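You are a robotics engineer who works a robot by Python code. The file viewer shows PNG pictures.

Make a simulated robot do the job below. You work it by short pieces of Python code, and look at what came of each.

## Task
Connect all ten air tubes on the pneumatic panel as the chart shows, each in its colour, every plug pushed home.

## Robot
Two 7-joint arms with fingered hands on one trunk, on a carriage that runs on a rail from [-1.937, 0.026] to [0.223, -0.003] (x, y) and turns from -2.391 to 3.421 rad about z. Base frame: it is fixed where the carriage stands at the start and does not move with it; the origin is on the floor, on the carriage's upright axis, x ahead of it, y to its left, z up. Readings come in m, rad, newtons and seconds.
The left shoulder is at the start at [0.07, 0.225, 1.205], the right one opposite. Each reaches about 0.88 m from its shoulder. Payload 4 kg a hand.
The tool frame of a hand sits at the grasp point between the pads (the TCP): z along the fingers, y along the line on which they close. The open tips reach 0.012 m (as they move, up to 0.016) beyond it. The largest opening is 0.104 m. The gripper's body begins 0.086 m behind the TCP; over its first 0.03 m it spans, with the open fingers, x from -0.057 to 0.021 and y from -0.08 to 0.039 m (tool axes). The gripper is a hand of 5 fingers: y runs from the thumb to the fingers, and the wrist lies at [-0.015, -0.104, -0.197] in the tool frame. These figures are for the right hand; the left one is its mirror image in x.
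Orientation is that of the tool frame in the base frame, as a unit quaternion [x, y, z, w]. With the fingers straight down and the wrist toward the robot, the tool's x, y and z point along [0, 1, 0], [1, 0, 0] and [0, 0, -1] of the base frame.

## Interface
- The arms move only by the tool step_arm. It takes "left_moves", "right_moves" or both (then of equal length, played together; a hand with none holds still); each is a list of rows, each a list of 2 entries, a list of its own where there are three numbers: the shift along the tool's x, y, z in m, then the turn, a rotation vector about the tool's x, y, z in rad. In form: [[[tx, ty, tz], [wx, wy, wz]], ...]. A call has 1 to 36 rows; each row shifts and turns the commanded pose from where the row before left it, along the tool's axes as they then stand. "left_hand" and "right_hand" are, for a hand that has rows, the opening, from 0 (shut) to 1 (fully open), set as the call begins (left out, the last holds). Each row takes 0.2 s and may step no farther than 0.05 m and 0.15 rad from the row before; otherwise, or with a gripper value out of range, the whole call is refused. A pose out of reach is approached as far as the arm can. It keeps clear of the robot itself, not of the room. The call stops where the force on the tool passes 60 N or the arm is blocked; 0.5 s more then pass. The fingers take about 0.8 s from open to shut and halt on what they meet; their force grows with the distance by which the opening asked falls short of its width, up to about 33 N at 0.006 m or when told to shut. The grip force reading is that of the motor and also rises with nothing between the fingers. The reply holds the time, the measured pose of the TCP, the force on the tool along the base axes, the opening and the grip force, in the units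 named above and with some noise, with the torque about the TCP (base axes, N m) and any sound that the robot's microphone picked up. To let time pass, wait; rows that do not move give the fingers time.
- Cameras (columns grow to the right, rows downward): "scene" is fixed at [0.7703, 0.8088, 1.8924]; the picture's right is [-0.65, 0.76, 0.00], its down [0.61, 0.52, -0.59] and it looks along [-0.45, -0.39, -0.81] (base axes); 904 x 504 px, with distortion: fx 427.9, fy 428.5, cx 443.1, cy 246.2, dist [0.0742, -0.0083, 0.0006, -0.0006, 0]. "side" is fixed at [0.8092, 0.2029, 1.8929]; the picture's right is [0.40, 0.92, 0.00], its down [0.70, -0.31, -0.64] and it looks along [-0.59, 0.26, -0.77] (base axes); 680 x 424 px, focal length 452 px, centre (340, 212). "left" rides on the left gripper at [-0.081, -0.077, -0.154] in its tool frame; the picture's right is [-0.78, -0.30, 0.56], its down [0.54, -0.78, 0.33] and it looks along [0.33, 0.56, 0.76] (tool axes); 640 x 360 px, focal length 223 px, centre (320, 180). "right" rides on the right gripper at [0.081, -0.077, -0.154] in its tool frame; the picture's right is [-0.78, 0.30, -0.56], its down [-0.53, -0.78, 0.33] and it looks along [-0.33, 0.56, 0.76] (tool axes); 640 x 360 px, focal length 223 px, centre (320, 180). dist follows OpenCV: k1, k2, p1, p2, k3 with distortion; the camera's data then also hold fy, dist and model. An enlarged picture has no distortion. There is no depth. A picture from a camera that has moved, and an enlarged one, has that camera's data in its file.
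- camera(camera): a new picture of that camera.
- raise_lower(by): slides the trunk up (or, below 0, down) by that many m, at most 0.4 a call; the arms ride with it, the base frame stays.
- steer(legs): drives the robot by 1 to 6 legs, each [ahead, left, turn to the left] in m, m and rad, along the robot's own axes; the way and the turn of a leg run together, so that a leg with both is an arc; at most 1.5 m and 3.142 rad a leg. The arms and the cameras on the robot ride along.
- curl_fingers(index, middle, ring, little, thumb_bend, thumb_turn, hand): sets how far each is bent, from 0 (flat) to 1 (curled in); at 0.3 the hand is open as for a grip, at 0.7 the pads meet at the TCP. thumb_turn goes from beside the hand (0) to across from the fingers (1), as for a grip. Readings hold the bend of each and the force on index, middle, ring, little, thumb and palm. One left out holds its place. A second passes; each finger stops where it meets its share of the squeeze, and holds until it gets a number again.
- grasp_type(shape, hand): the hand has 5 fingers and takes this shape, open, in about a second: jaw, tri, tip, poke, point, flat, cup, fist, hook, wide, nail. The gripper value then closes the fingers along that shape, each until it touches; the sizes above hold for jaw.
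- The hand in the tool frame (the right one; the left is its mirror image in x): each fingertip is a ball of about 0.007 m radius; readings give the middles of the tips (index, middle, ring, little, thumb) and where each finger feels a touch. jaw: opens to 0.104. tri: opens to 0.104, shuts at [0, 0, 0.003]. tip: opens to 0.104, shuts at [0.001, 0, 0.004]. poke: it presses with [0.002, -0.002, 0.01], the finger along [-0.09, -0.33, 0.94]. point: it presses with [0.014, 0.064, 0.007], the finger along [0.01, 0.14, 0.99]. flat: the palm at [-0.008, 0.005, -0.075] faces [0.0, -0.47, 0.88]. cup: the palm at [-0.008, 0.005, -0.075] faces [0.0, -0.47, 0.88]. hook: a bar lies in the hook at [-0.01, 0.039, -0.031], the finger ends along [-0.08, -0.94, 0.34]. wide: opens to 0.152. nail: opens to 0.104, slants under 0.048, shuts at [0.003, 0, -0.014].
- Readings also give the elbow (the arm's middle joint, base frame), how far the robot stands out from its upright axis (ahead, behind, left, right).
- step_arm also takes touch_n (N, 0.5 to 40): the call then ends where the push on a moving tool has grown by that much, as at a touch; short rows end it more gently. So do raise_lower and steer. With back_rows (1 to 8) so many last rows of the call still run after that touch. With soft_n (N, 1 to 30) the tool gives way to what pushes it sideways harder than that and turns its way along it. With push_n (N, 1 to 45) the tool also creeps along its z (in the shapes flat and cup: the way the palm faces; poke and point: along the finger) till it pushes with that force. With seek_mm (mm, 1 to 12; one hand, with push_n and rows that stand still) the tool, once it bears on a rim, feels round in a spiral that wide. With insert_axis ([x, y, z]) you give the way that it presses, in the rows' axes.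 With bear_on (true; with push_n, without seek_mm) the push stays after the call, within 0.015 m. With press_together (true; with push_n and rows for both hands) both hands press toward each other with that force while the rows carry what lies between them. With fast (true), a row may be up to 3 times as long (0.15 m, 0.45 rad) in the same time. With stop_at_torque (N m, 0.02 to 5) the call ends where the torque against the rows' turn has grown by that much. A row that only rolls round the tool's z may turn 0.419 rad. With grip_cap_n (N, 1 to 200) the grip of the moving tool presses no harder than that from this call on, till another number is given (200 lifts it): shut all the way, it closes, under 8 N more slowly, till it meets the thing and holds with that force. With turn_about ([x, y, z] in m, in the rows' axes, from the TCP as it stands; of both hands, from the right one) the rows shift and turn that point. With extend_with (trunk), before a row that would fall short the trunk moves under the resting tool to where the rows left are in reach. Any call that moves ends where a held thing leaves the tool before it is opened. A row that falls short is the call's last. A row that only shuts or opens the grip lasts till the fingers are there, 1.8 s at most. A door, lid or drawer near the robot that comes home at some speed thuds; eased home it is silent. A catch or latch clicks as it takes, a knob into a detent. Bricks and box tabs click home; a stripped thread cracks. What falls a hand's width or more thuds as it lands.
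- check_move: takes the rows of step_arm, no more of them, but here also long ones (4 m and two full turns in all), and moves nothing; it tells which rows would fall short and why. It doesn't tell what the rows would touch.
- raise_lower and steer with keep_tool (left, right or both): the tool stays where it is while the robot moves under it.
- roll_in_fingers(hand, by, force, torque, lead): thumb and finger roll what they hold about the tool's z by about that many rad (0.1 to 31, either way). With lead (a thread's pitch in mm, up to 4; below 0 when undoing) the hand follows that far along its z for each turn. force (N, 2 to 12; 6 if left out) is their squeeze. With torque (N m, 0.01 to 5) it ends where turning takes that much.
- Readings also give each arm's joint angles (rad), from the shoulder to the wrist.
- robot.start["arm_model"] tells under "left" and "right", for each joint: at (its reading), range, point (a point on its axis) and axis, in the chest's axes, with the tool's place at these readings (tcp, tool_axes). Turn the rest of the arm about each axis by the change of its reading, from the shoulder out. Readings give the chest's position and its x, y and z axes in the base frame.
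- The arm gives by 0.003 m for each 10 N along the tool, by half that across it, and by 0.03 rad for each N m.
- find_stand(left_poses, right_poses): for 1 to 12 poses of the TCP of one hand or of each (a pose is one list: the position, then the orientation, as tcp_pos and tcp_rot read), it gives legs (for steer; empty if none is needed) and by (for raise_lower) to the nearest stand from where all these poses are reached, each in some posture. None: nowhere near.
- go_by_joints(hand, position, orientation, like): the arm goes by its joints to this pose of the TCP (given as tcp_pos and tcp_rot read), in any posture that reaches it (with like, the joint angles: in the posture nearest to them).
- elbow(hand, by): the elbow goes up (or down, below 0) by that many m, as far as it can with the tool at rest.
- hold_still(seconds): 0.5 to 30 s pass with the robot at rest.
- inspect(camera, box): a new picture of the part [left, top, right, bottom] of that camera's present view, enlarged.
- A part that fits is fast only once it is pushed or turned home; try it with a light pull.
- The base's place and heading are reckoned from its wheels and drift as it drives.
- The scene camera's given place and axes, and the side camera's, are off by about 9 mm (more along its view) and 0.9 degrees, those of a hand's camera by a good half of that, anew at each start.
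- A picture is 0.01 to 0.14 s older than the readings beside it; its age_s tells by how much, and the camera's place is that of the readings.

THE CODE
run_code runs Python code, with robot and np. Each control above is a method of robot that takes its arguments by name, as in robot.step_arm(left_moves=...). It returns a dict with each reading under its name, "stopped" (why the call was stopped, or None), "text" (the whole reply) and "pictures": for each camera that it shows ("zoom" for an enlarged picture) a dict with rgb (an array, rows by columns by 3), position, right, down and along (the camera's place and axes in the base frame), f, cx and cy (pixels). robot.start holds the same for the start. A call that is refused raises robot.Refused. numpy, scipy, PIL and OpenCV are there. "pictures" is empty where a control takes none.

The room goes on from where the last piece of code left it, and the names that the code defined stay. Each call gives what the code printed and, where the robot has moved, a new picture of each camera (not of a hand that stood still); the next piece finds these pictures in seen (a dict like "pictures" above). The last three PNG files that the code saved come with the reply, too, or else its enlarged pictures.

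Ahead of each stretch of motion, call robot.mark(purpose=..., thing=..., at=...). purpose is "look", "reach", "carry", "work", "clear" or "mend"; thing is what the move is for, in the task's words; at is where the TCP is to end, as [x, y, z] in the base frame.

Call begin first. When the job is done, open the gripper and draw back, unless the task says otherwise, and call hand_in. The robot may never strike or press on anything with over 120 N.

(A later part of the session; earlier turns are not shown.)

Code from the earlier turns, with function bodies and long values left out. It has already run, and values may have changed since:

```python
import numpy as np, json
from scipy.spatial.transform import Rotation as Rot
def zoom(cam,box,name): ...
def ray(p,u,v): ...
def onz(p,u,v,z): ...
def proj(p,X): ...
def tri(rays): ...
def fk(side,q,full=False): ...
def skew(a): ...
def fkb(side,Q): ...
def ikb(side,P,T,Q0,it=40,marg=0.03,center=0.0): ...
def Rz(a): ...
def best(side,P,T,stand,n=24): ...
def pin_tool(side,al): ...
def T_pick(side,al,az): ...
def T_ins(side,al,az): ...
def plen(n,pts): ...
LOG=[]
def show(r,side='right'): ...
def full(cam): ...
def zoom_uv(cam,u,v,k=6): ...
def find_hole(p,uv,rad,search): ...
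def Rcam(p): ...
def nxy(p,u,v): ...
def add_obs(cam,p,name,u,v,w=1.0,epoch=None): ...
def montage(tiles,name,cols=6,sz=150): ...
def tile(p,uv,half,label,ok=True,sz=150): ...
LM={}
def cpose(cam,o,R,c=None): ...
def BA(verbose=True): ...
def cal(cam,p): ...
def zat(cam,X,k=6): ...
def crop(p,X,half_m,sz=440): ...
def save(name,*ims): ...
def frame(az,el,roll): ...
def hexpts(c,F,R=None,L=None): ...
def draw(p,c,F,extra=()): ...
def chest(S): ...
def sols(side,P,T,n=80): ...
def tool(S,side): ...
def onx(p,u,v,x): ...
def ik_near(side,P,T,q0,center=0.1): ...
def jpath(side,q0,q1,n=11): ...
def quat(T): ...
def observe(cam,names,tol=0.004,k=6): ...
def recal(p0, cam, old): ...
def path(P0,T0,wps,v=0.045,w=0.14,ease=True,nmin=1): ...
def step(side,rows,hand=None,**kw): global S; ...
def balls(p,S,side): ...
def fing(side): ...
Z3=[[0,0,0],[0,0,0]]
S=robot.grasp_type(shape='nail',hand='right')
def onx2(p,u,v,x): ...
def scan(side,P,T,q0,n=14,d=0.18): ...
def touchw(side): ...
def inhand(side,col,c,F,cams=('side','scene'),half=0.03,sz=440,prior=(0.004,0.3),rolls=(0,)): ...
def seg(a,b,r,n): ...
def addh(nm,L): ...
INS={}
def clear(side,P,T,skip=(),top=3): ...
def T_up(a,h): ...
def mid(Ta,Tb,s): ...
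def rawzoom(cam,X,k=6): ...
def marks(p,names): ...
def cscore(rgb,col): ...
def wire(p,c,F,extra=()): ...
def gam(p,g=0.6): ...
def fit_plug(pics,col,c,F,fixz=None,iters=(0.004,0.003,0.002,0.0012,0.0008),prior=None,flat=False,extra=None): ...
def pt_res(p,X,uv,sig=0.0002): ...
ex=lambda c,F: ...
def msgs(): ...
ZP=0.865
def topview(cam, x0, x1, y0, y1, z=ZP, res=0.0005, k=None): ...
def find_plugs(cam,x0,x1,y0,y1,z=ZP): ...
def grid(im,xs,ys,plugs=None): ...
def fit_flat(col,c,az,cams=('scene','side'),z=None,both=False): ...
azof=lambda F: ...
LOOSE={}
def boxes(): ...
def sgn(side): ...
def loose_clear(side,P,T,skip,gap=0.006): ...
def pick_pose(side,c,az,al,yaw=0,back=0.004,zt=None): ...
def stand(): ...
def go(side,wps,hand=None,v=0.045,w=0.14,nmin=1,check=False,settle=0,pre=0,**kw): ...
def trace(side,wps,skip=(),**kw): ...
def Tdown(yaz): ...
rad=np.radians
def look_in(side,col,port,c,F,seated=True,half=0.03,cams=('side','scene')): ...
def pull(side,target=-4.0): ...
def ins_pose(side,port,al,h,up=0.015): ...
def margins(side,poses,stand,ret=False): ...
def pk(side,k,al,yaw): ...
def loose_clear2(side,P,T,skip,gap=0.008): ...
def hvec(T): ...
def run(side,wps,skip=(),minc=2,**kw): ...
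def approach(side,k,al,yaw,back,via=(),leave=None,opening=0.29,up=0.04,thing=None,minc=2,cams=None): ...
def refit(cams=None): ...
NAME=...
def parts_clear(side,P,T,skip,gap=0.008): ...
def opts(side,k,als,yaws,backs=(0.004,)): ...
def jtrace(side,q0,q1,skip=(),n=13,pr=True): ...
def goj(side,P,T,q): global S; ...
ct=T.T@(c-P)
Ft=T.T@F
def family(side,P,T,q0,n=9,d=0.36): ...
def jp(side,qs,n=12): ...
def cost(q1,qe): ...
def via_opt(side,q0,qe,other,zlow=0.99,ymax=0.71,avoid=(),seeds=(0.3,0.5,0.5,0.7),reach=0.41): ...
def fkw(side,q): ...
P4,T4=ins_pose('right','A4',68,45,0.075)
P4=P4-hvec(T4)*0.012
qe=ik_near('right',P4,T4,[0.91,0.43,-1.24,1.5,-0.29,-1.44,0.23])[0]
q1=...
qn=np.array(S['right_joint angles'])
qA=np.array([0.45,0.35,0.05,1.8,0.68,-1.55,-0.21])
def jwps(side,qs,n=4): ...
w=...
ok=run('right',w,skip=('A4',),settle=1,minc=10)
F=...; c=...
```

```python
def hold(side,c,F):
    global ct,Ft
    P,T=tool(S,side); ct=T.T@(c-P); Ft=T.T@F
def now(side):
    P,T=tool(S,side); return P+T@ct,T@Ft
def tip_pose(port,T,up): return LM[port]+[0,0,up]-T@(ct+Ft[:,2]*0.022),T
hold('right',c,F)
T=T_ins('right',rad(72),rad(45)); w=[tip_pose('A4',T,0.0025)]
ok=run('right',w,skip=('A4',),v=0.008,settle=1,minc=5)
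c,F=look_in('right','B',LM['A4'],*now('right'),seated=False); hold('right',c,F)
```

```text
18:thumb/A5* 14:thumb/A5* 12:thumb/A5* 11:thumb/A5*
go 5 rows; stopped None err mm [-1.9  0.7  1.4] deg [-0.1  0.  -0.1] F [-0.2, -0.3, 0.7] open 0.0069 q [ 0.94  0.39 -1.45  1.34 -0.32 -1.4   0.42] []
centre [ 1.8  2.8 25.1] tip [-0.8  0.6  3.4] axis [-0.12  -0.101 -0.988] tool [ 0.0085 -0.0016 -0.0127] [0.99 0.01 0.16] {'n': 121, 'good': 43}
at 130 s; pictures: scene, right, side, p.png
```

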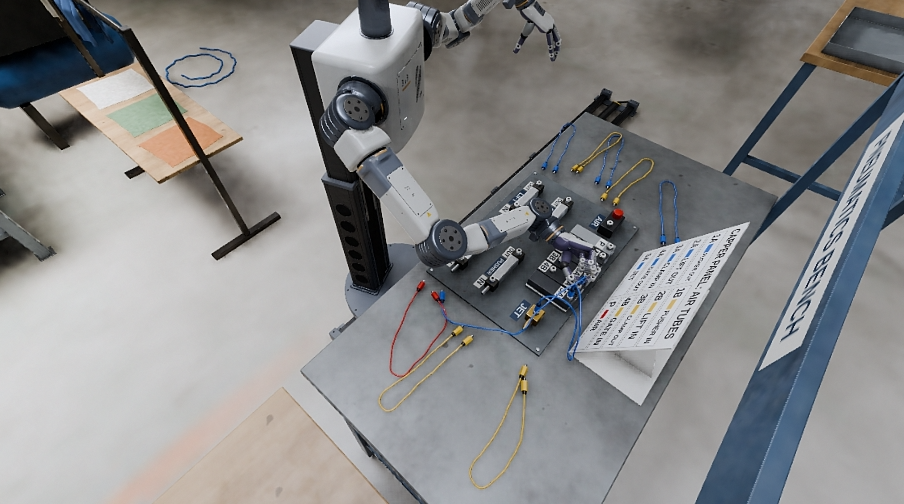

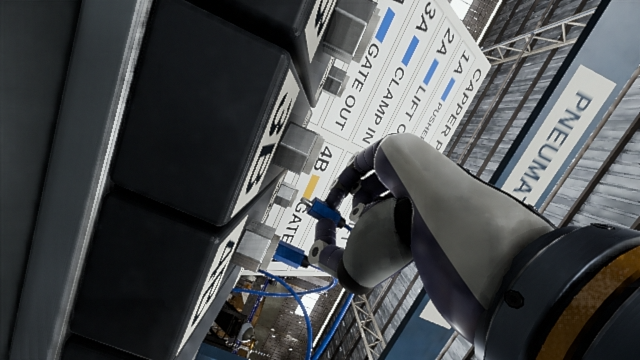

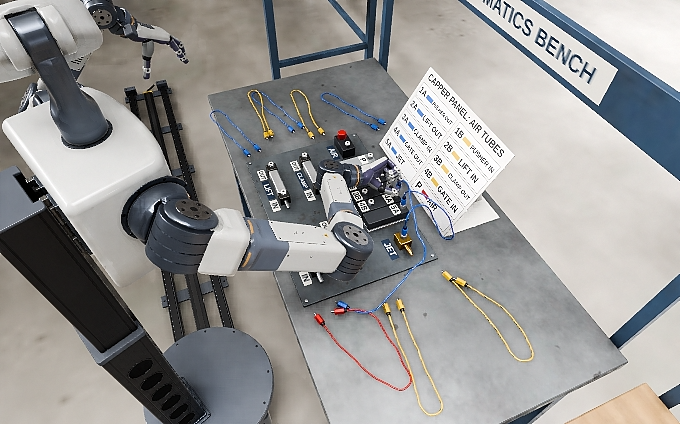

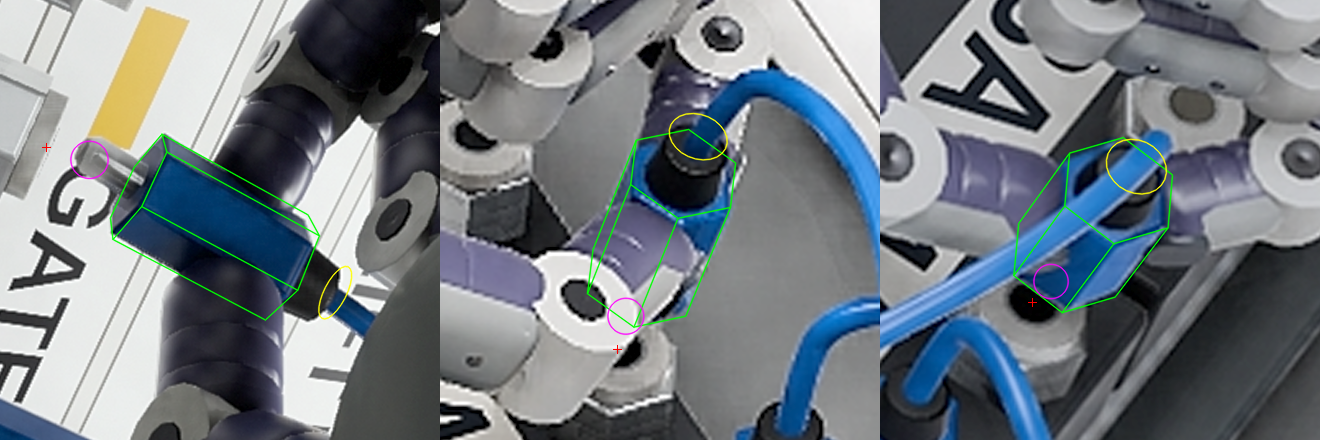

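```python
def wrows(side,shifts):
    P,T=tool(S,side); return [[(T.T@np.array(s,float)).tolist(),[0,0,0]] for s in shifts]
def tipoff(side,port):
    c,F=now(side); return c+F[:,2]*0.022-LM[port]
def enter(side,port,depth=0.004,cap=10,touch=3.0):
    t=tipoff(side,port); c,F=now(side); lat=np.r_[-t[:2],0]; dz=t[2]+depth; n=max(2,int(np.ceil(dz/0.003)))
    sh=[lat]+[[0,0,-dz/n]]*n
    step(side,wrows(side,sh),hand=0,grip_cap_n=cap,touch_n=touch)
    print('enter',S['stopped'],'tip',np.round(tipoff(side,port)*1e3,1),'F',S[side+'_wrist_force'],S[side+'_finger forces'],msgs())
robot.mark(purpose='work',thing='blue plug into port 4A',at=ins_pose('right','A4',72,45,0.017)[0].round(3).tolist())
enter('right','A4')
if not S['stopped']:
    c,F=now('right'); s=np.r_[F[:2,2]*0.027,-0.002]
    step('right',wrows('right',[s/2]*2)+[Z3],touch_n=4); print(S['stopped'],S['right_wrist_force'],S['right_wrist_torque'])
c,F=look_in('right','B',LM['A4'],*now('right'),seated=False)
```

```text
enter stopped in row 4 (right hand): the force on the tool changed by as much as was asked; the commanded pose now lies on the row's line, as far along as the tool got tip [ 3.  -1.1 -2.7] F [0.6, -0.2, 0.7] [10.6, 0.0, 0.1, 0.0, 10.8, 0.1] ["stopped in row 4 (right hand): the force on the tool changed by as much as was asked; the commanded pose now lies on the row's line, as far along as the tool got"]
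centre [ 4.1  2.1 19.6] tip [ 0.4  0.8 -2.1] axis [-0.169 -0.058 -0.984] tool [ 0.0082  0.0002 -0.0133] [0.99 0.08 0.15] {'n': 109, 'good': 65}
at 131 s; pictures: scene, right, side, p.png
```

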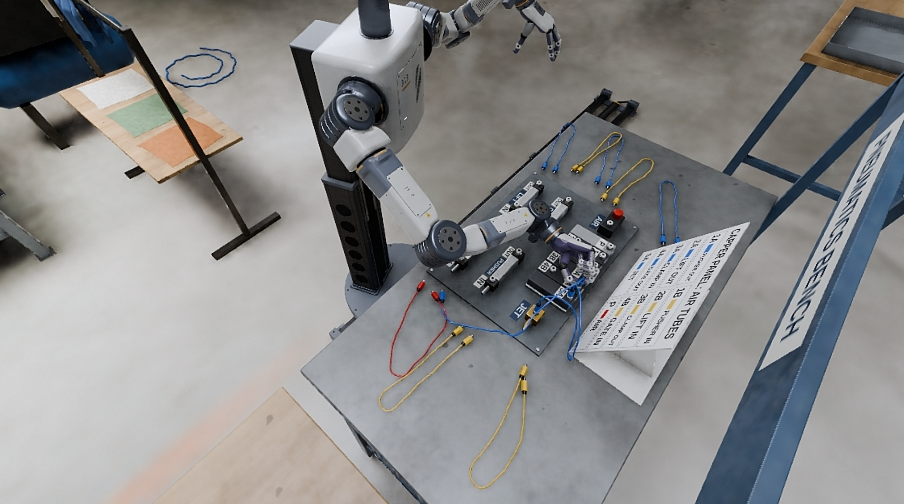

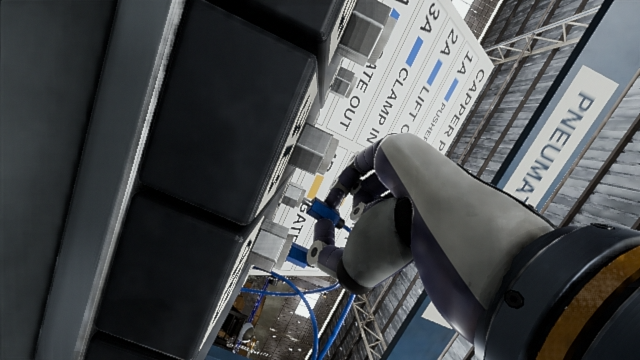

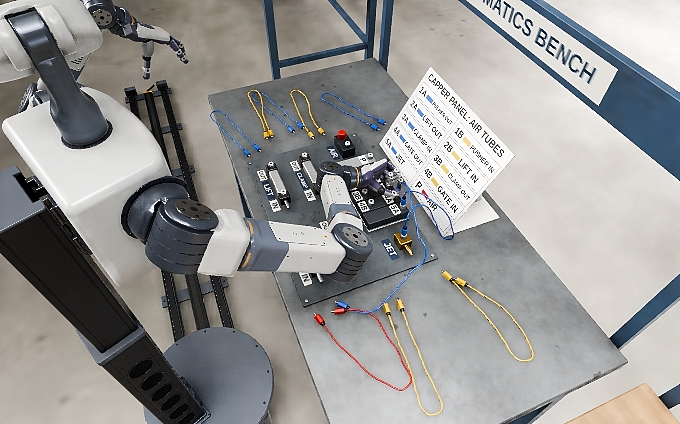

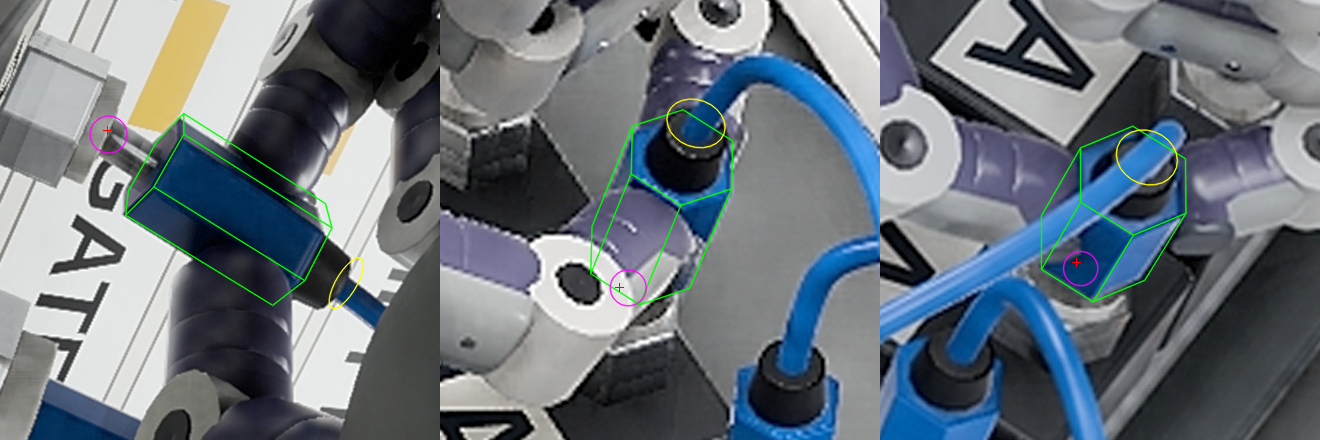

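```python
def pinch(side):
    P,T=tool(S,side); ft=np.array(S[side+'_fingertips']); return P+T@((ft[0]+ft[4])/2)
print('pinch off',np.round((pinch('right')-LM['A4'])*1e3,1))
s=np.r_[-(c-F[:,2]*0.005-LM['A4'])[:2],0]
step('right',wrows('right',[s/2+[0,0,-0.001]]*2+[[0,0,-0.002]]*2)+[Z3],touch_n=5); print(S['stopped'],S['right_wrist_force'],S['right_wrist_torque'],'pinch off',np.round((pinch('right')-LM['A4'])*1e3,1))
c,F=look_in('right','B',LM['A4'],*now('right'),seated=True)
```

```text
pinch off [ 5.8  0.4 24. ]
stopped in row 5 (right hand): the force on the tool changed by as much as was asked; the commanded pose now lies on the row's line, as far along as the tool got [2.3, 0.5, 1.6] [-0.02, 0.01, 0.07] pinch off [ 1.4 -0.8 22.7]
centre [ 1.1  1.4 17.9] tip [ 0.5  0.8 -4. ] axis [-0.027 -0.027 -0.999] tool [ 0.0072 -0.0013 -0.0115] [0.96 0.   0.27] {'n': 121, 'good': 60}
at 133 s; pictures: scene, right, side, p.png
```

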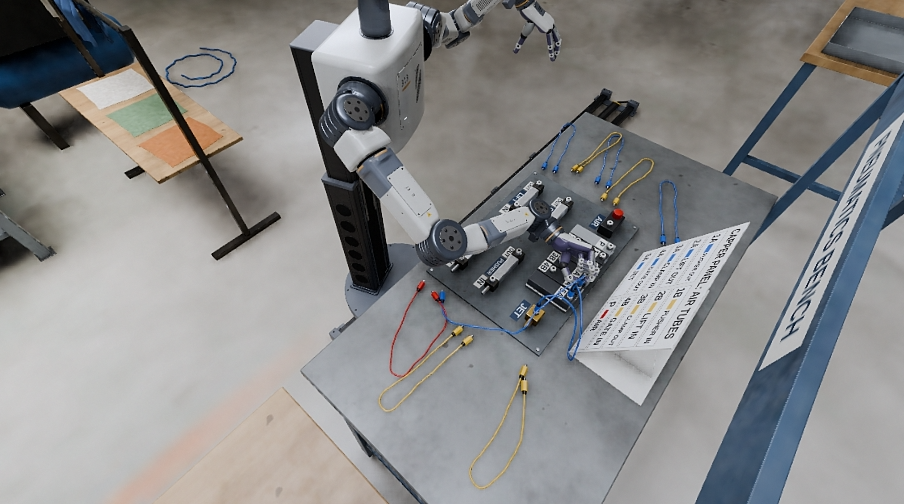

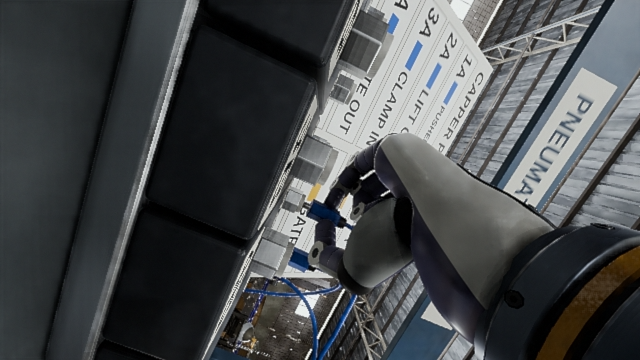

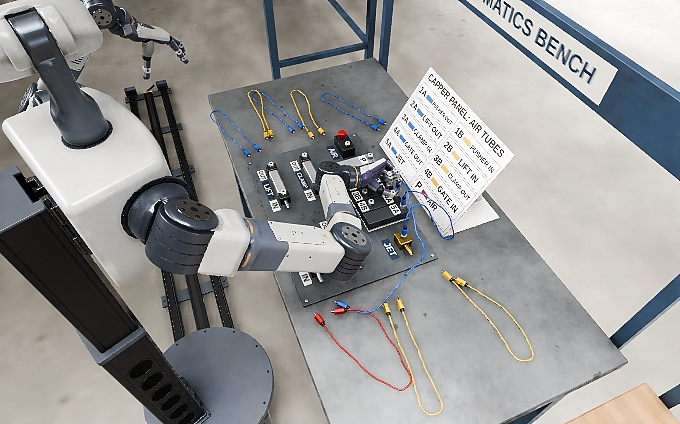

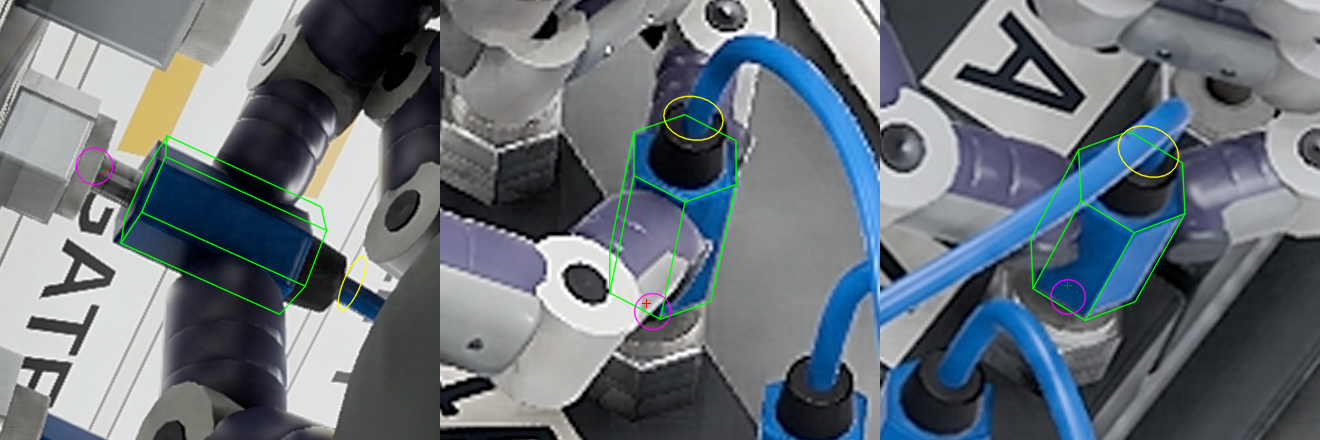

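```python
def push(side,port,n=22,rows=9,cap=32):
    P,T=tool(S,side); z0=pinch(side)[2]
    step(side,[Z3]*rows,hand=0,grip_cap_n=cap,push_n=n,insert_axis=(T.T@[0,0,-1.]).tolist())
    print('push',S['stopped'],S[side+'_wrist_force'],S[side+'_finger forces'],S[side+'_opening'],'pinch off',np.round((pinch(side)-LM[port])*1e3,1),msgs())
    return any('snap' in m or 'click' in m for m in msgs())
hold('right',c,F)
sn=push('right','A4')
c,F=look_in('right','B',LM['A4'],LM['A4']+[0,0,0.013],F,seated=True)
```

```text
push None [2.1, 1.8, 20.3] [30.6, 0.0, 0.0, 0.1, 32.5, 0.0] 0.0056 pinch off [-2.2  0.7 18. ] []
centre [-1.6  2.1 15.8] tip [ 0.2 -0.  -6. ] axis [ 0.082 -0.098 -0.992] tool [ 0.0036 -0.0013 -0.0133] [ 0.94 -0.14  0.3 ] {'n': 108, 'good': 64}
at 135 s; pictures: scene, right, side, p.png
```

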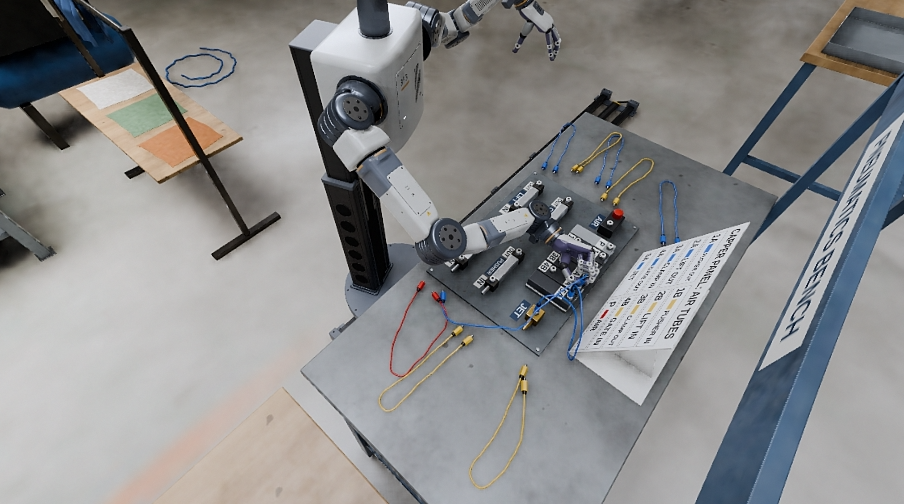

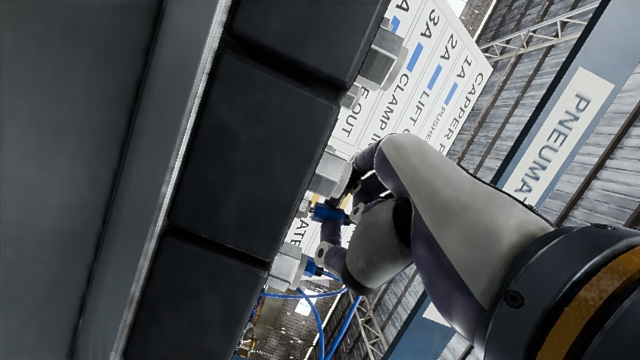

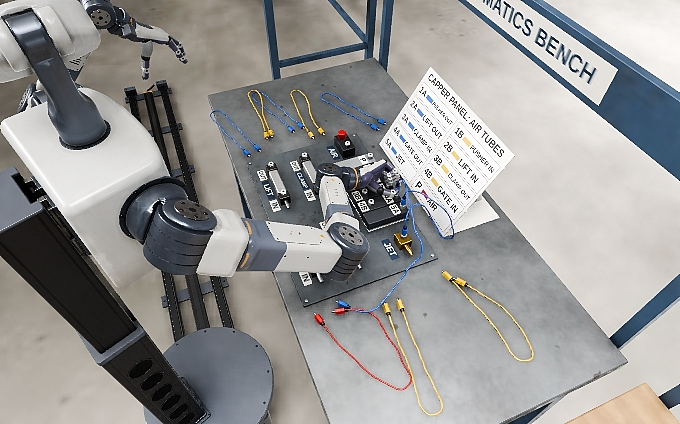

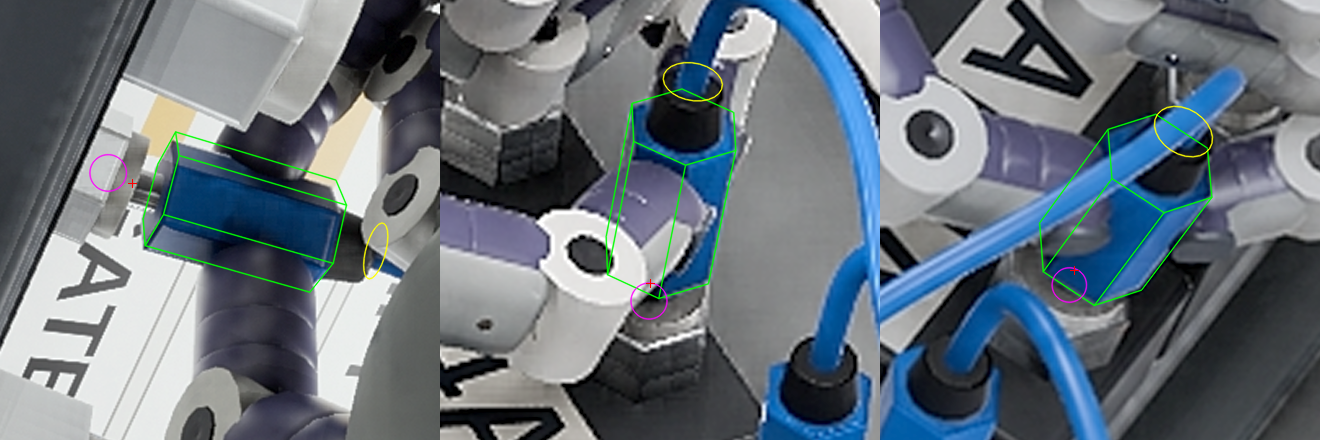

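```python
def fresh():
    global S
    S=robot.camera(camera='side'); return S
r=robot.camera(camera='side'); print({k:r.get(k) for k in ['t','right_tcp_pos','right_tcp_rot','right_wrist_force','right_wrist_torque','right_finger forces','right_fingertips','right_touch']}); print(S['right_tcp_pos'],S['right_tcp_rot'],S['right_wrist_torque'])
P,T=tool(S,'right'); print(np.degrees(Rot.from_matrix(T@T_ins('right',rad(72),rad(45)).T).as_rotvec()), 'tool y',T[:,1], clear('right',P,T,('A4',)))
```

```text
{'t': None, 'right_tcp_pos': None, 'right_tcp_rot': None, 'right_wrist_force': None, 'right_wrist_torque': None, 'right_finger forces': None, 'right_fingertips': None, 'right_touch': None}
[0.0747, 0.7152, 0.9368] [-0.305, 0.749, 0.23, 0.541] [-0.13, 0.23, -0.02]
[ 0.6071  0.5707 -0.0815] tool y [-0.706   0.708   0.0145] [(13, 'cam', 'plate'), (15, 'cam', 'rodC'), (16, 'thumb', 'B4')]
at 135 s; pictures: none, as the robot has not moved
```

```python
for s_ in LOG[-4:]:
    print(s_['right_tcp_pos'],s_['right_fingertips'][0],s_['right_fingertips'][4],s_['right_touch'][0],s_['right_touch'][4],s_['right_wrist_force'],s_['chest position'])
def push(side,port,n=22,rows=9,cap=32,shift=(0,0),pre=0):
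    P,T=tool(S,side); s=np.r_[shift,0]
    step(side,[Z3]*pre+(wrows(side,[s/2]*2) if np.any(s) else [])+[Z3]*rows,hand=0,grip_cap_n=cap,push_n=n,insert_axis=(T.T@[0,0,-1.]).tolist())
    print('push',S['stopped'],S[side+'_wrist_force'],S[side+'_finger forces'],S[side+'_opening'],'pinch off',np.round((pinch(side)-LM[port])*1e3,1),msgs())
    return any('snap' in m or 'click' in m for m in msgs())
sn=push('right','A4',n=20,rows=5,shift=(0.0028,-0.0026))
c,F=look_in('right','B',LM['A4'],LM['A4']+[0,0,0.013],frame(0,-np.pi/2,0) if False else F,seated=True)
```

```text
[0.0786, 0.7168, 0.951] [0.0034, 0.0095, -0.0138] [0.0025, -0.0129, -0.0146] [0.0038, 0.0054, -0.0142] [0.0031, -0.0095, -0.0145] [-0.2, -0.3, 0.7] [0.1216, -0.0019, 1.3036]
[0.0824, 0.7151, 0.9449] [0.0035, 0.0092, -0.0143] [0.0043, -0.0137, -0.015] [0.004, 0.005, -0.0142] [0.0033, -0.0087, -0.0135] [0.6, -0.2, 0.7] [0.1217, -0.0021, 1.3035]
[0.0769, 0.714, 0.9429] [0.0033, 0.0087, -0.0133] [0.0028, -0.0149, -0.0151] [0.0037, 0.0048, -0.0147] [0.0021, -0.009, -0.0145] [2.3, 0.5, 1.6] [0.122, -0.002, 1.3035]
[0.0747, 0.7152, 0.9368] [0.0043, 0.0085, -0.0145] [-0.0006, -0.0122, -0.0162] [0.0033, 0.0063, -0.0142] [-0.0005, -0.0074, -0.0153] [2.1, 1.8, 20.3] [0.1239, -0.0042, 1.3036]
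push None [-1.3, 5.4, 18.6] [33.5, 0.1, 0.0, 0.0, 28.6, 0.0] 0.0049 pinch off [-0.3 -0.6 14.8] ['heard: snap']
centre [-0.1  0.9 13.1] tip [ 0.7  0.3 -8.9] axis [ 0.036 -0.027 -0.999] tool [ 0.0024 -0.0005 -0.0128] [ 0.95 -0.06  0.31] {'n': 101, 'good': 50}
at 137 s; pictures: scene, right, side, p.png
```

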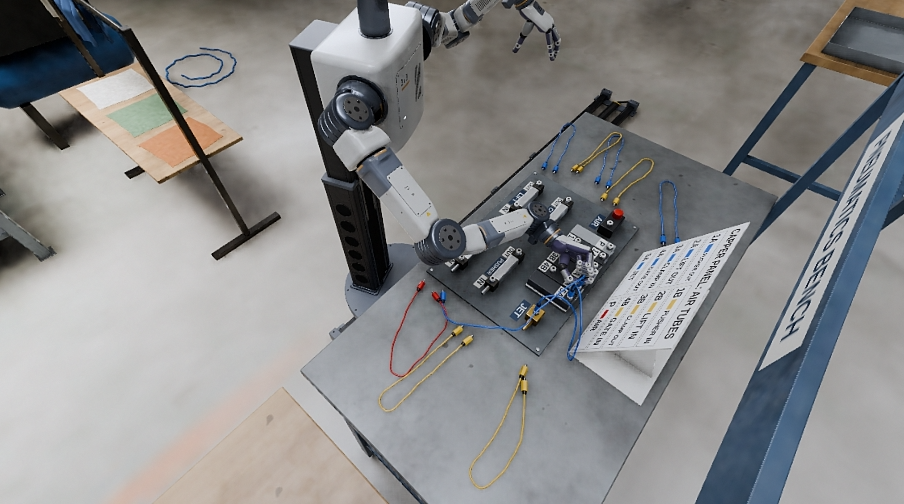

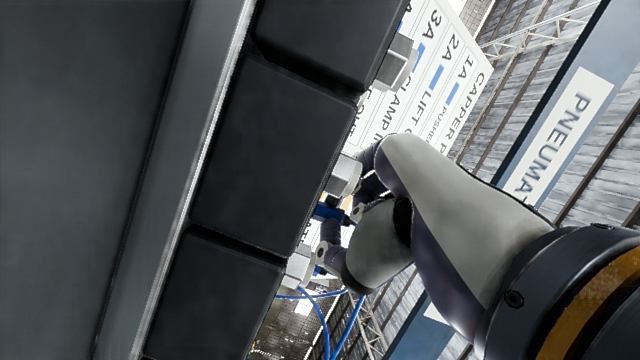

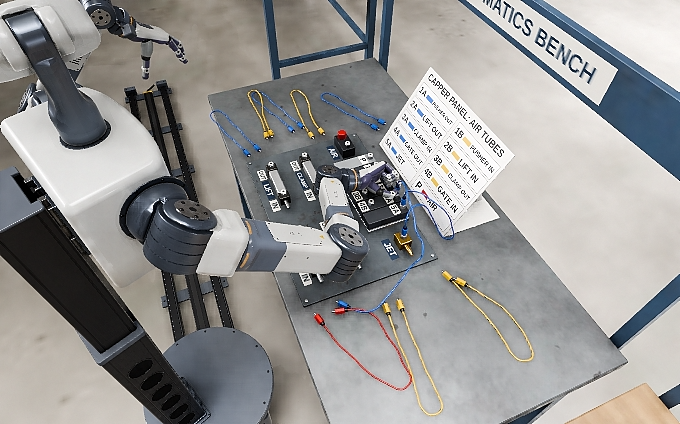

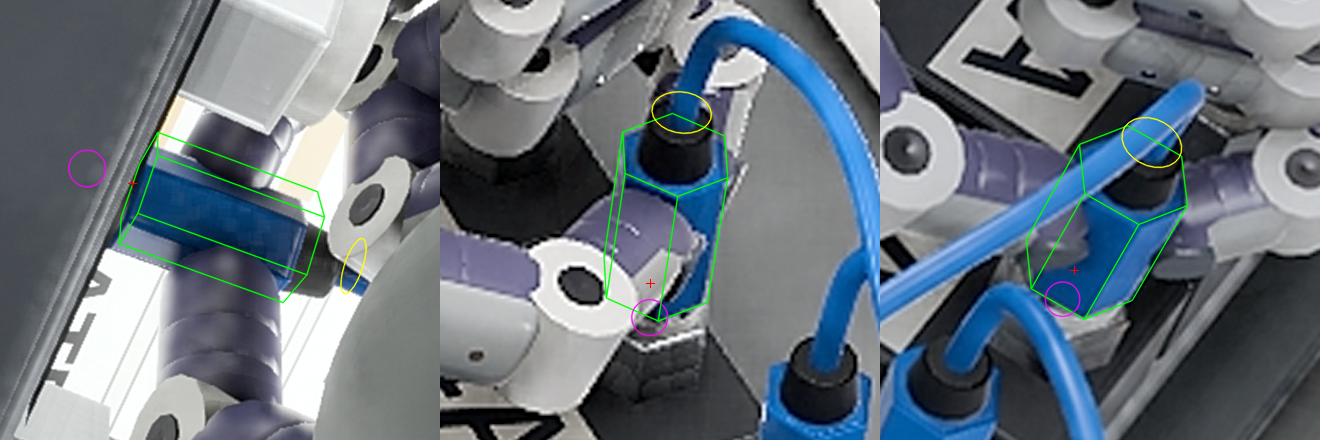

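```python
def pull(side,target=-3.0):
    P,T=tool(S,side); up=T.T@[0,0,1.]; f0=S[side+'_wrist_force'][2]; z0=pinch(side)[2]
    step(side,[[(up*0.003).tolist(),[0,0,0]]]*int(np.ceil((f0-target)/1.5/3)),touch_n=float(np.clip(f0-target,1,40))); print('pull',S[side+'_wrist_force'],msgs(),'pinch rose',np.round((pinch(side)[2]-z0)*1e3,1))
pull('right'); INS['A4']='B'; LOOSE.pop('B1b',None)
c,F=look_in('right','B',LM['A4'],LM['A4']+[0,0,0.012],F,seated=True)
ims=[]
for cam in ('scene','side'):
    out,im,xs,ys=find_plugs(cam,0.24,0.50,0.32,0.62); print(cam,[(a,np.round(b[:2],4).tolist(),n) for a,b,n in out]); ims.append(grid(im,xs,ys))
save('t.png',*ims)
```

```text
pull [-2.0, 4.1, -3.0] [] pinch rose 1.8
centre [ 0.6  0.2 12.6] tip [-0.4  0.2 -9.4] axis [-0.047  0.001 -0.999] tool [ 0.0069  0.0009 -0.013 ] [0.96 0.03 0.28] {'n': 104, 'good': 70}
scene [('B', [0.3068, 0.4288], 1518), ('Y', [0.3652, 0.5632], 1641), ('Y', [0.3608, 0.5268], 1675), ('R', [0.3213, 0.4131], 1519), ('R', [0.3207, 0.36], 1609)]
side [('B', [0.3074, 0.4304], 1433), ('Y', [0.3646, 0.5638], 1670), ('Y', [0.3599, 0.5275], 1677), ('R', [0.3219, 0.4171], 1727), ('R', [0.3211, 0.3606], 1557)]
at 138 s; pictures: scene, left, side, p.png, t.png
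```

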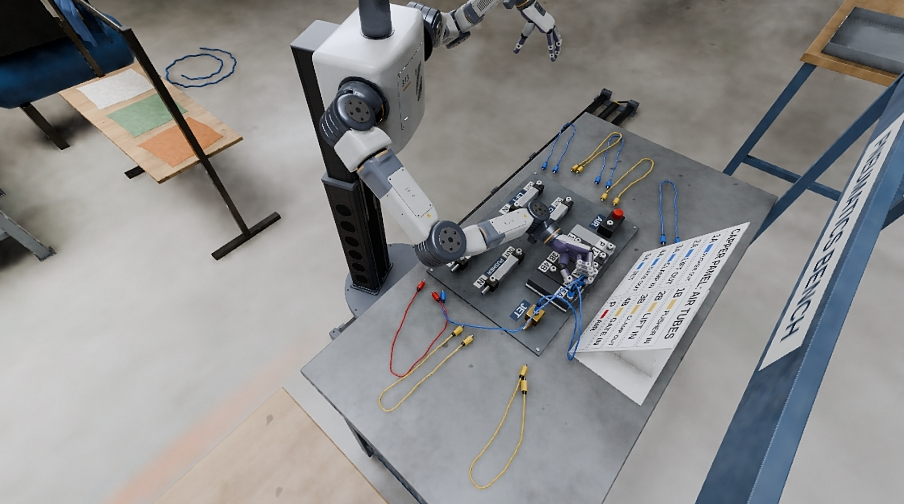

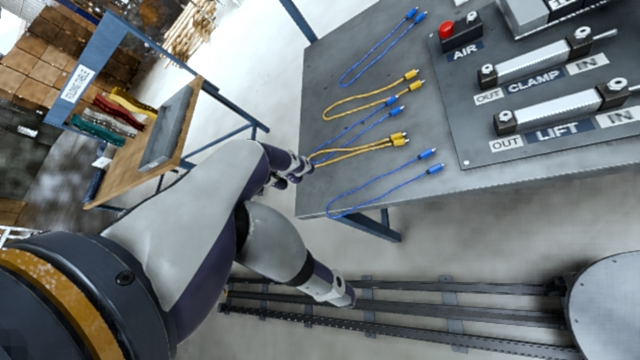

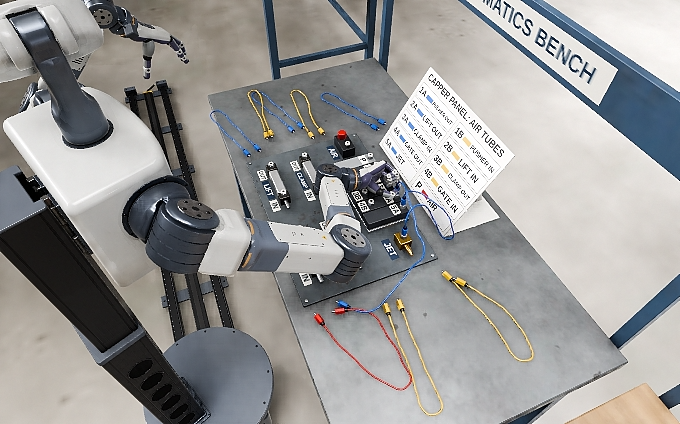

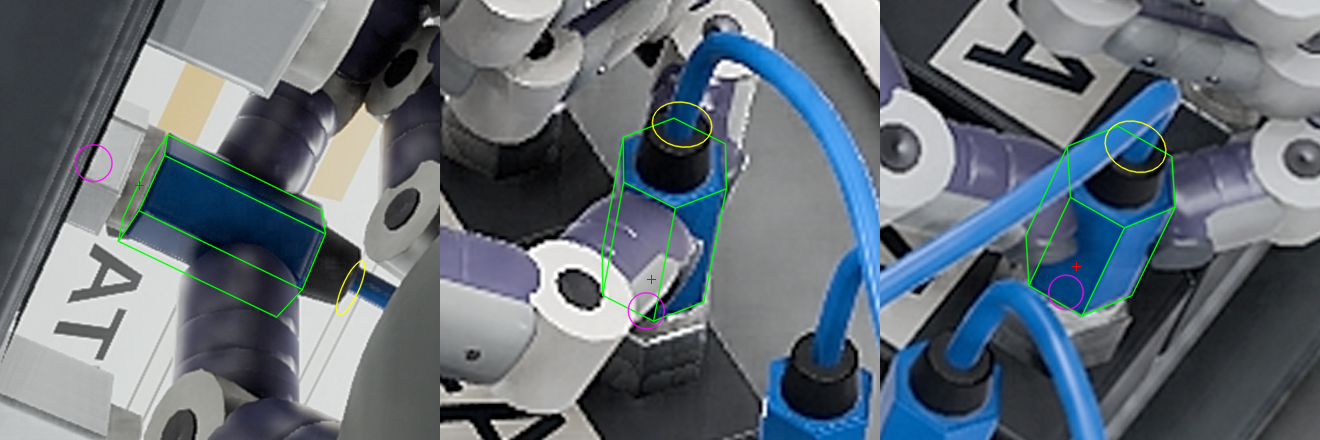

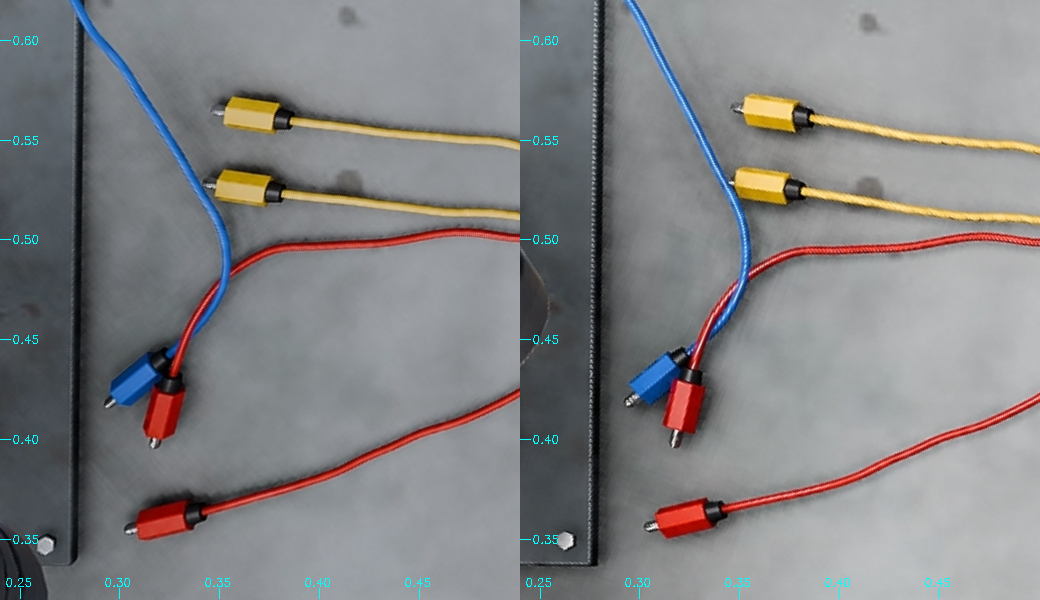

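```python
def fit3(k,xy,azs,els=(0,),z=ZP,cams=('scene','side'),half=0.04):
    c=np.r_[xy[:2],z]; pics=[crop(zat(m,c,6 if m in('scene','side') else 3),c,half,400) for m in cams]
    res=[fit_plug(pics,k[0],c,frame(rad(a),rad(e),r),iters=(0.006,0.004,0.002,0.0012,0.0008),prior=(np.array([0.008,0.008,0.003]),0.25)) for a in np.atleast_1d(azs) for e in els for r in (0,0.5)]
    c,F,i=max(res,key=lambda r:r[2]['good']); LOOSE[k]=(c,F); print(k,c,'az',round(azof(F)),'el',round(np.degrees(F[2,2])),i); return [wire(p,c,F) for p in pics]
a=fit3('B1a',(0.307,0.429),220); b=fit3('R2',(0.321,0.414),258,els=(0,-15))
for k,xy,az in(('R1',(0.321,0.360),195),('Y1a',(0.360,0.527),173),('Y1b',(0.365,0.5635),173)): fit3(k,xy,az)
save('p.png',*a,*b)
```

```text
B1a [0.3095 0.4308 0.8658] az 219 el 0 {'n': 114, 'good': 98}
R2 [0.323  0.4166 0.8676] az 252 el -10 {'n': 136, 'good': 110}
R1 [0.3235 0.3609 0.8663] az 194 el -1 {'n': 131, 'good': 116}
Y1a [0.3625 0.5268 0.8665] az 172 el -1 {'n': 134, 'good': 90}
Y1b [0.3668 0.5632 0.8661] az 172 el 0 {'n': 134, 'good': 91}
at 138 s; pictures: p.png
```

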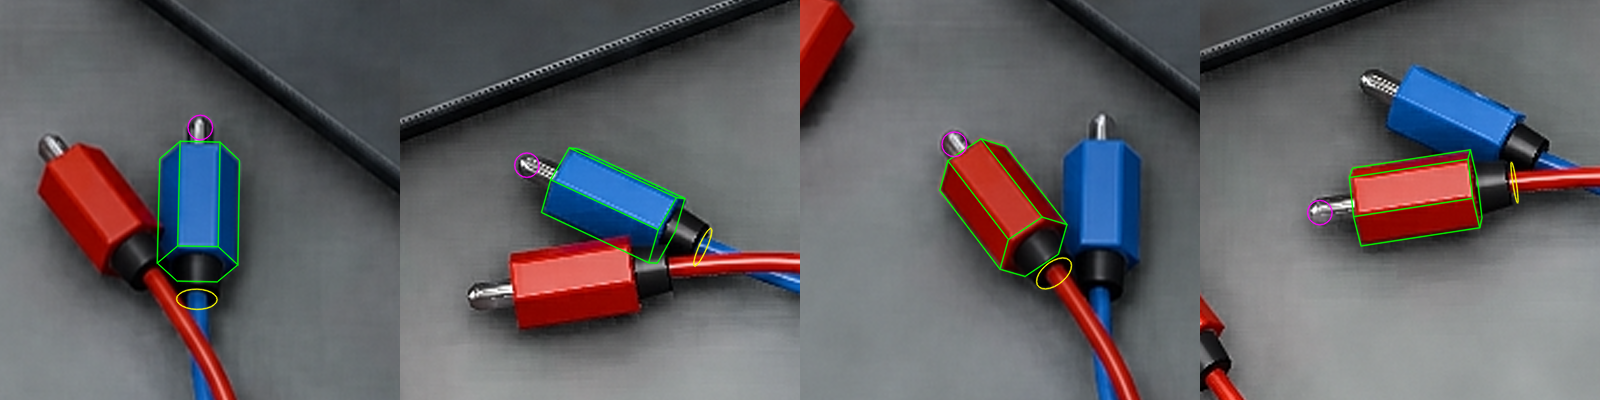

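```python
st=stand(); print(st)
def table(side,port,als,hs,sts):
    for al in als:
        ps=[ins_pose(side,port,al,h,0.016) for h in hs]; cl=[clear(side,*p,skip=(port,),top=1)[0] for p in ps]
        print(side,port,al,' '.join('%d:%d%s'%(h,c[0],c[1][0]) for h,c in zip(hs,cl)))
        for s in sts: print('     ',np.round(s,2),np.round(margins(side,ps,s),1))
sts=[st,(st[0],st[1],1.42),(-0.03,1.57,1.36)]
table('right','GO',(62,-50),range(30,270,20),sts)
for al in(64,-57):
    ps=[pk('right','B1a',al,y) for y in(-25,0,25)]
    for s in sts: print(al,np.round(s,2),np.round(margins('right',ps,s),2))
```

```text
(0.1224, 1.932, 1.3033)
right GO 62 30:17t 50:17t 70:17t 90:17t 110:17t 130:17t 150:17t 170:17t 190:1c 210:17t 230:-7c 250:-7c
      [0.12 1.93 1.3 ] [ 0.  -1.   0.3  0.3  0.3  0.4  0.5  0.7  0.9  0.6  0.4  0.1]
      [0.12 1.93 1.42] [0.4 0.6 0.7 0.7 0.7 0.7 0.9 1.1 0.9 0.6 0.3 0. ]
      [-0.03  1.57  1.36] [ 0.2  0.5  0.5  0.5  0.6  0.7  0.9  0.8  0.6  0.3  0.1 -1. ]
right GO -50 30:15r 50:15r 70:17r 90:13r 110:7r 130:6l 150:1l 170:1l 190:3l 210:8l 230:14r 250:17p
      [0.12 1.93 1.3 ] [ 0.1  0.1  0.2  0.1  0.1 -1.  -1.   0.3  0.3  0.4  0.6  0.8]
      [0.12 1.93 1.42] [0.1 0.1 0.2 0.1 0.3 0.5 0.5 0.6 0.7 0.8 1.  1. ]
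      [-0.03  1.57  1.36] [ 0.1  0.2  0.1  0.1 -1.   0.5  0.4  0.5  0.6  0.8  1.   0.7]
64 [0.12 1.93 1.3 ] [0.44 0.6  0.76]
64 [0.12 1.93 1.42] [0.81 0.96 1.08]
64 [-0.03  1.57  1.36] [0.95 1.01 0.94]
-57 [0.12 1.93 1.3 ] [0.68 0.5  0.43]
-57 [0.12 1.93 1.42] [0.75 0.58 0.49]
-57 [-0.03  1.57  1.36] [0.45 0.39 0.33]
at 138 s; pictures: none, as the robot has not moved
```

```python
def release(side,port,back=0.035,up=0.02,opening=0.29):
    P,T=tool(S,side); w=[(P-hvec(T)*back+[0,0,up],T)]
    robot.mark(purpose='clear',thing='plug in port '+NAME[port],at=w[0][0].round(3).tolist())
    m=trace(side,w,(port+'*',),v=0.015); go(side,w,hand=opening,pre=2,v=0.015)
release('right','A4')
robot.mark(purpose='reach',thing='blue air tube plug',at=[0.31,0.43,0.88])
S=robot.raise_lower(by=0.115); print(S['stopped'],stand(),S['right_tcp_pos'],S['right_joint angles'])
Tk=T_pick('right',rad(66),rad(210))
for sg in(1,-1):
    Tt=Tk@Rot.from_rotvec([sg*rad(20),0,0]).as_matrix()
    if Tt[2,1]>0: Tpk=Tt
TH=np.array([0,-0.06,0.002])
def thumb_at(x,y,z): return np.array([x,y,z])-Tpk@TH,Tpk
for q,e in sols('right',*thumb_at(0.302,0.402,0.90),200): print(np.round(q,2),np.round(e,2))
print()
for q,e in sols('right',*pk('right','B1a',64,-10),200): print(np.round(q,2),np.round(e,2))
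print()
for q,e in sols('right',*ins_pose('right','GO',62,65,0.016),200): print(np.round(q,2),np.round(e,2))
```

```text
16:idx/A3 13:cam/rodC 15:cam/rodC 17:cam/rodC
go 6 rows; stopped None err mm [ 0.1 -1.1  0.5] deg [-0.  -0.2  0.1] F [-0.3, -0.5, 0.5] open 0.0308 q [ 0.92  0.34 -1.43  1.39 -0.35 -1.49  0.38] []
None (0.1221, 1.932, 1.4184) [0.0546, 0.6861, 1.0729] [0.922, 0.342, -1.442, 1.389, -0.349, -1.497, 0.386]
[-0.58  0.97 -0.25  1.82 -2.46 -0.08 -2.63] [0.6  0.16 1.24]
[-0.48  0.14  0.46  1.82 -1.82  0.86  2.35] [0.41 0.03 1.11]
[-0.46  0.11  0.49  1.82  1.3  -0.9  -0.8 ] [0.4  0.03 1.11]
[-0.6   0.91 -0.17  1.82 -0.35  0.07  1.5 ] [0.59 0.14 1.23]
[ 2.89  1.91  2.34  1.82  1.54  0.37 -0.12] [0.61 0.24 1.29]
[-0.11  1.27 -0.98  1.82  1.58  0.44 -0.12] [0.61 0.26 1.3 ]
[-0.58  0.97 -0.24  1.82  0.64  0.08  0.55] [0.6  0.16 1.24]
[ 0.79  1.28 -2.06  1.82  1.74  0.7  -0.08] [0.58 0.33 1.33]

[-0.04  1.19 -0.95  1.62 -0.    0.1   1.49] [0.6  0.26 1.28]
[1.1  0.02 2.48 1.62 2.5  1.58 0.91] [0.22 0.43 1.25]
[-0.36  0.23  0.43  1.62 -2.02  1.1   2.47] [0.42 0.08 1.1 ]
[ 0.47 -0.31  1.62  1.62  0.16 -1.77 -1.51] [0.18 0.25 1.12]
[-0.41  0.34  0.32  1.62  1.21 -0.99 -0.62] [0.46 0.08 1.12]
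[ 0.22  1.24 -1.3   1.62 -2.27 -0.15 -2.44] [0.59 0.29 1.29]
[ 2.88  2.04  2.53  1.62  2.13 -0.18 -0.76] [0.6  0.22 1.26]
[ 0.22  1.24 -1.3   1.62  0.87  0.15  0.71] [0.59 0.29 1.29]

[-0.08  0.35 -1.02  1.77 -1.09 -1.11  0.28] [0.41 0.17 1.09]
[ 0.22  0.46 -1.39  1.77  2.23  1.37 -2.69] [0.41 0.26 1.11]
at 143 s; pictures: scene, right, left, side
```

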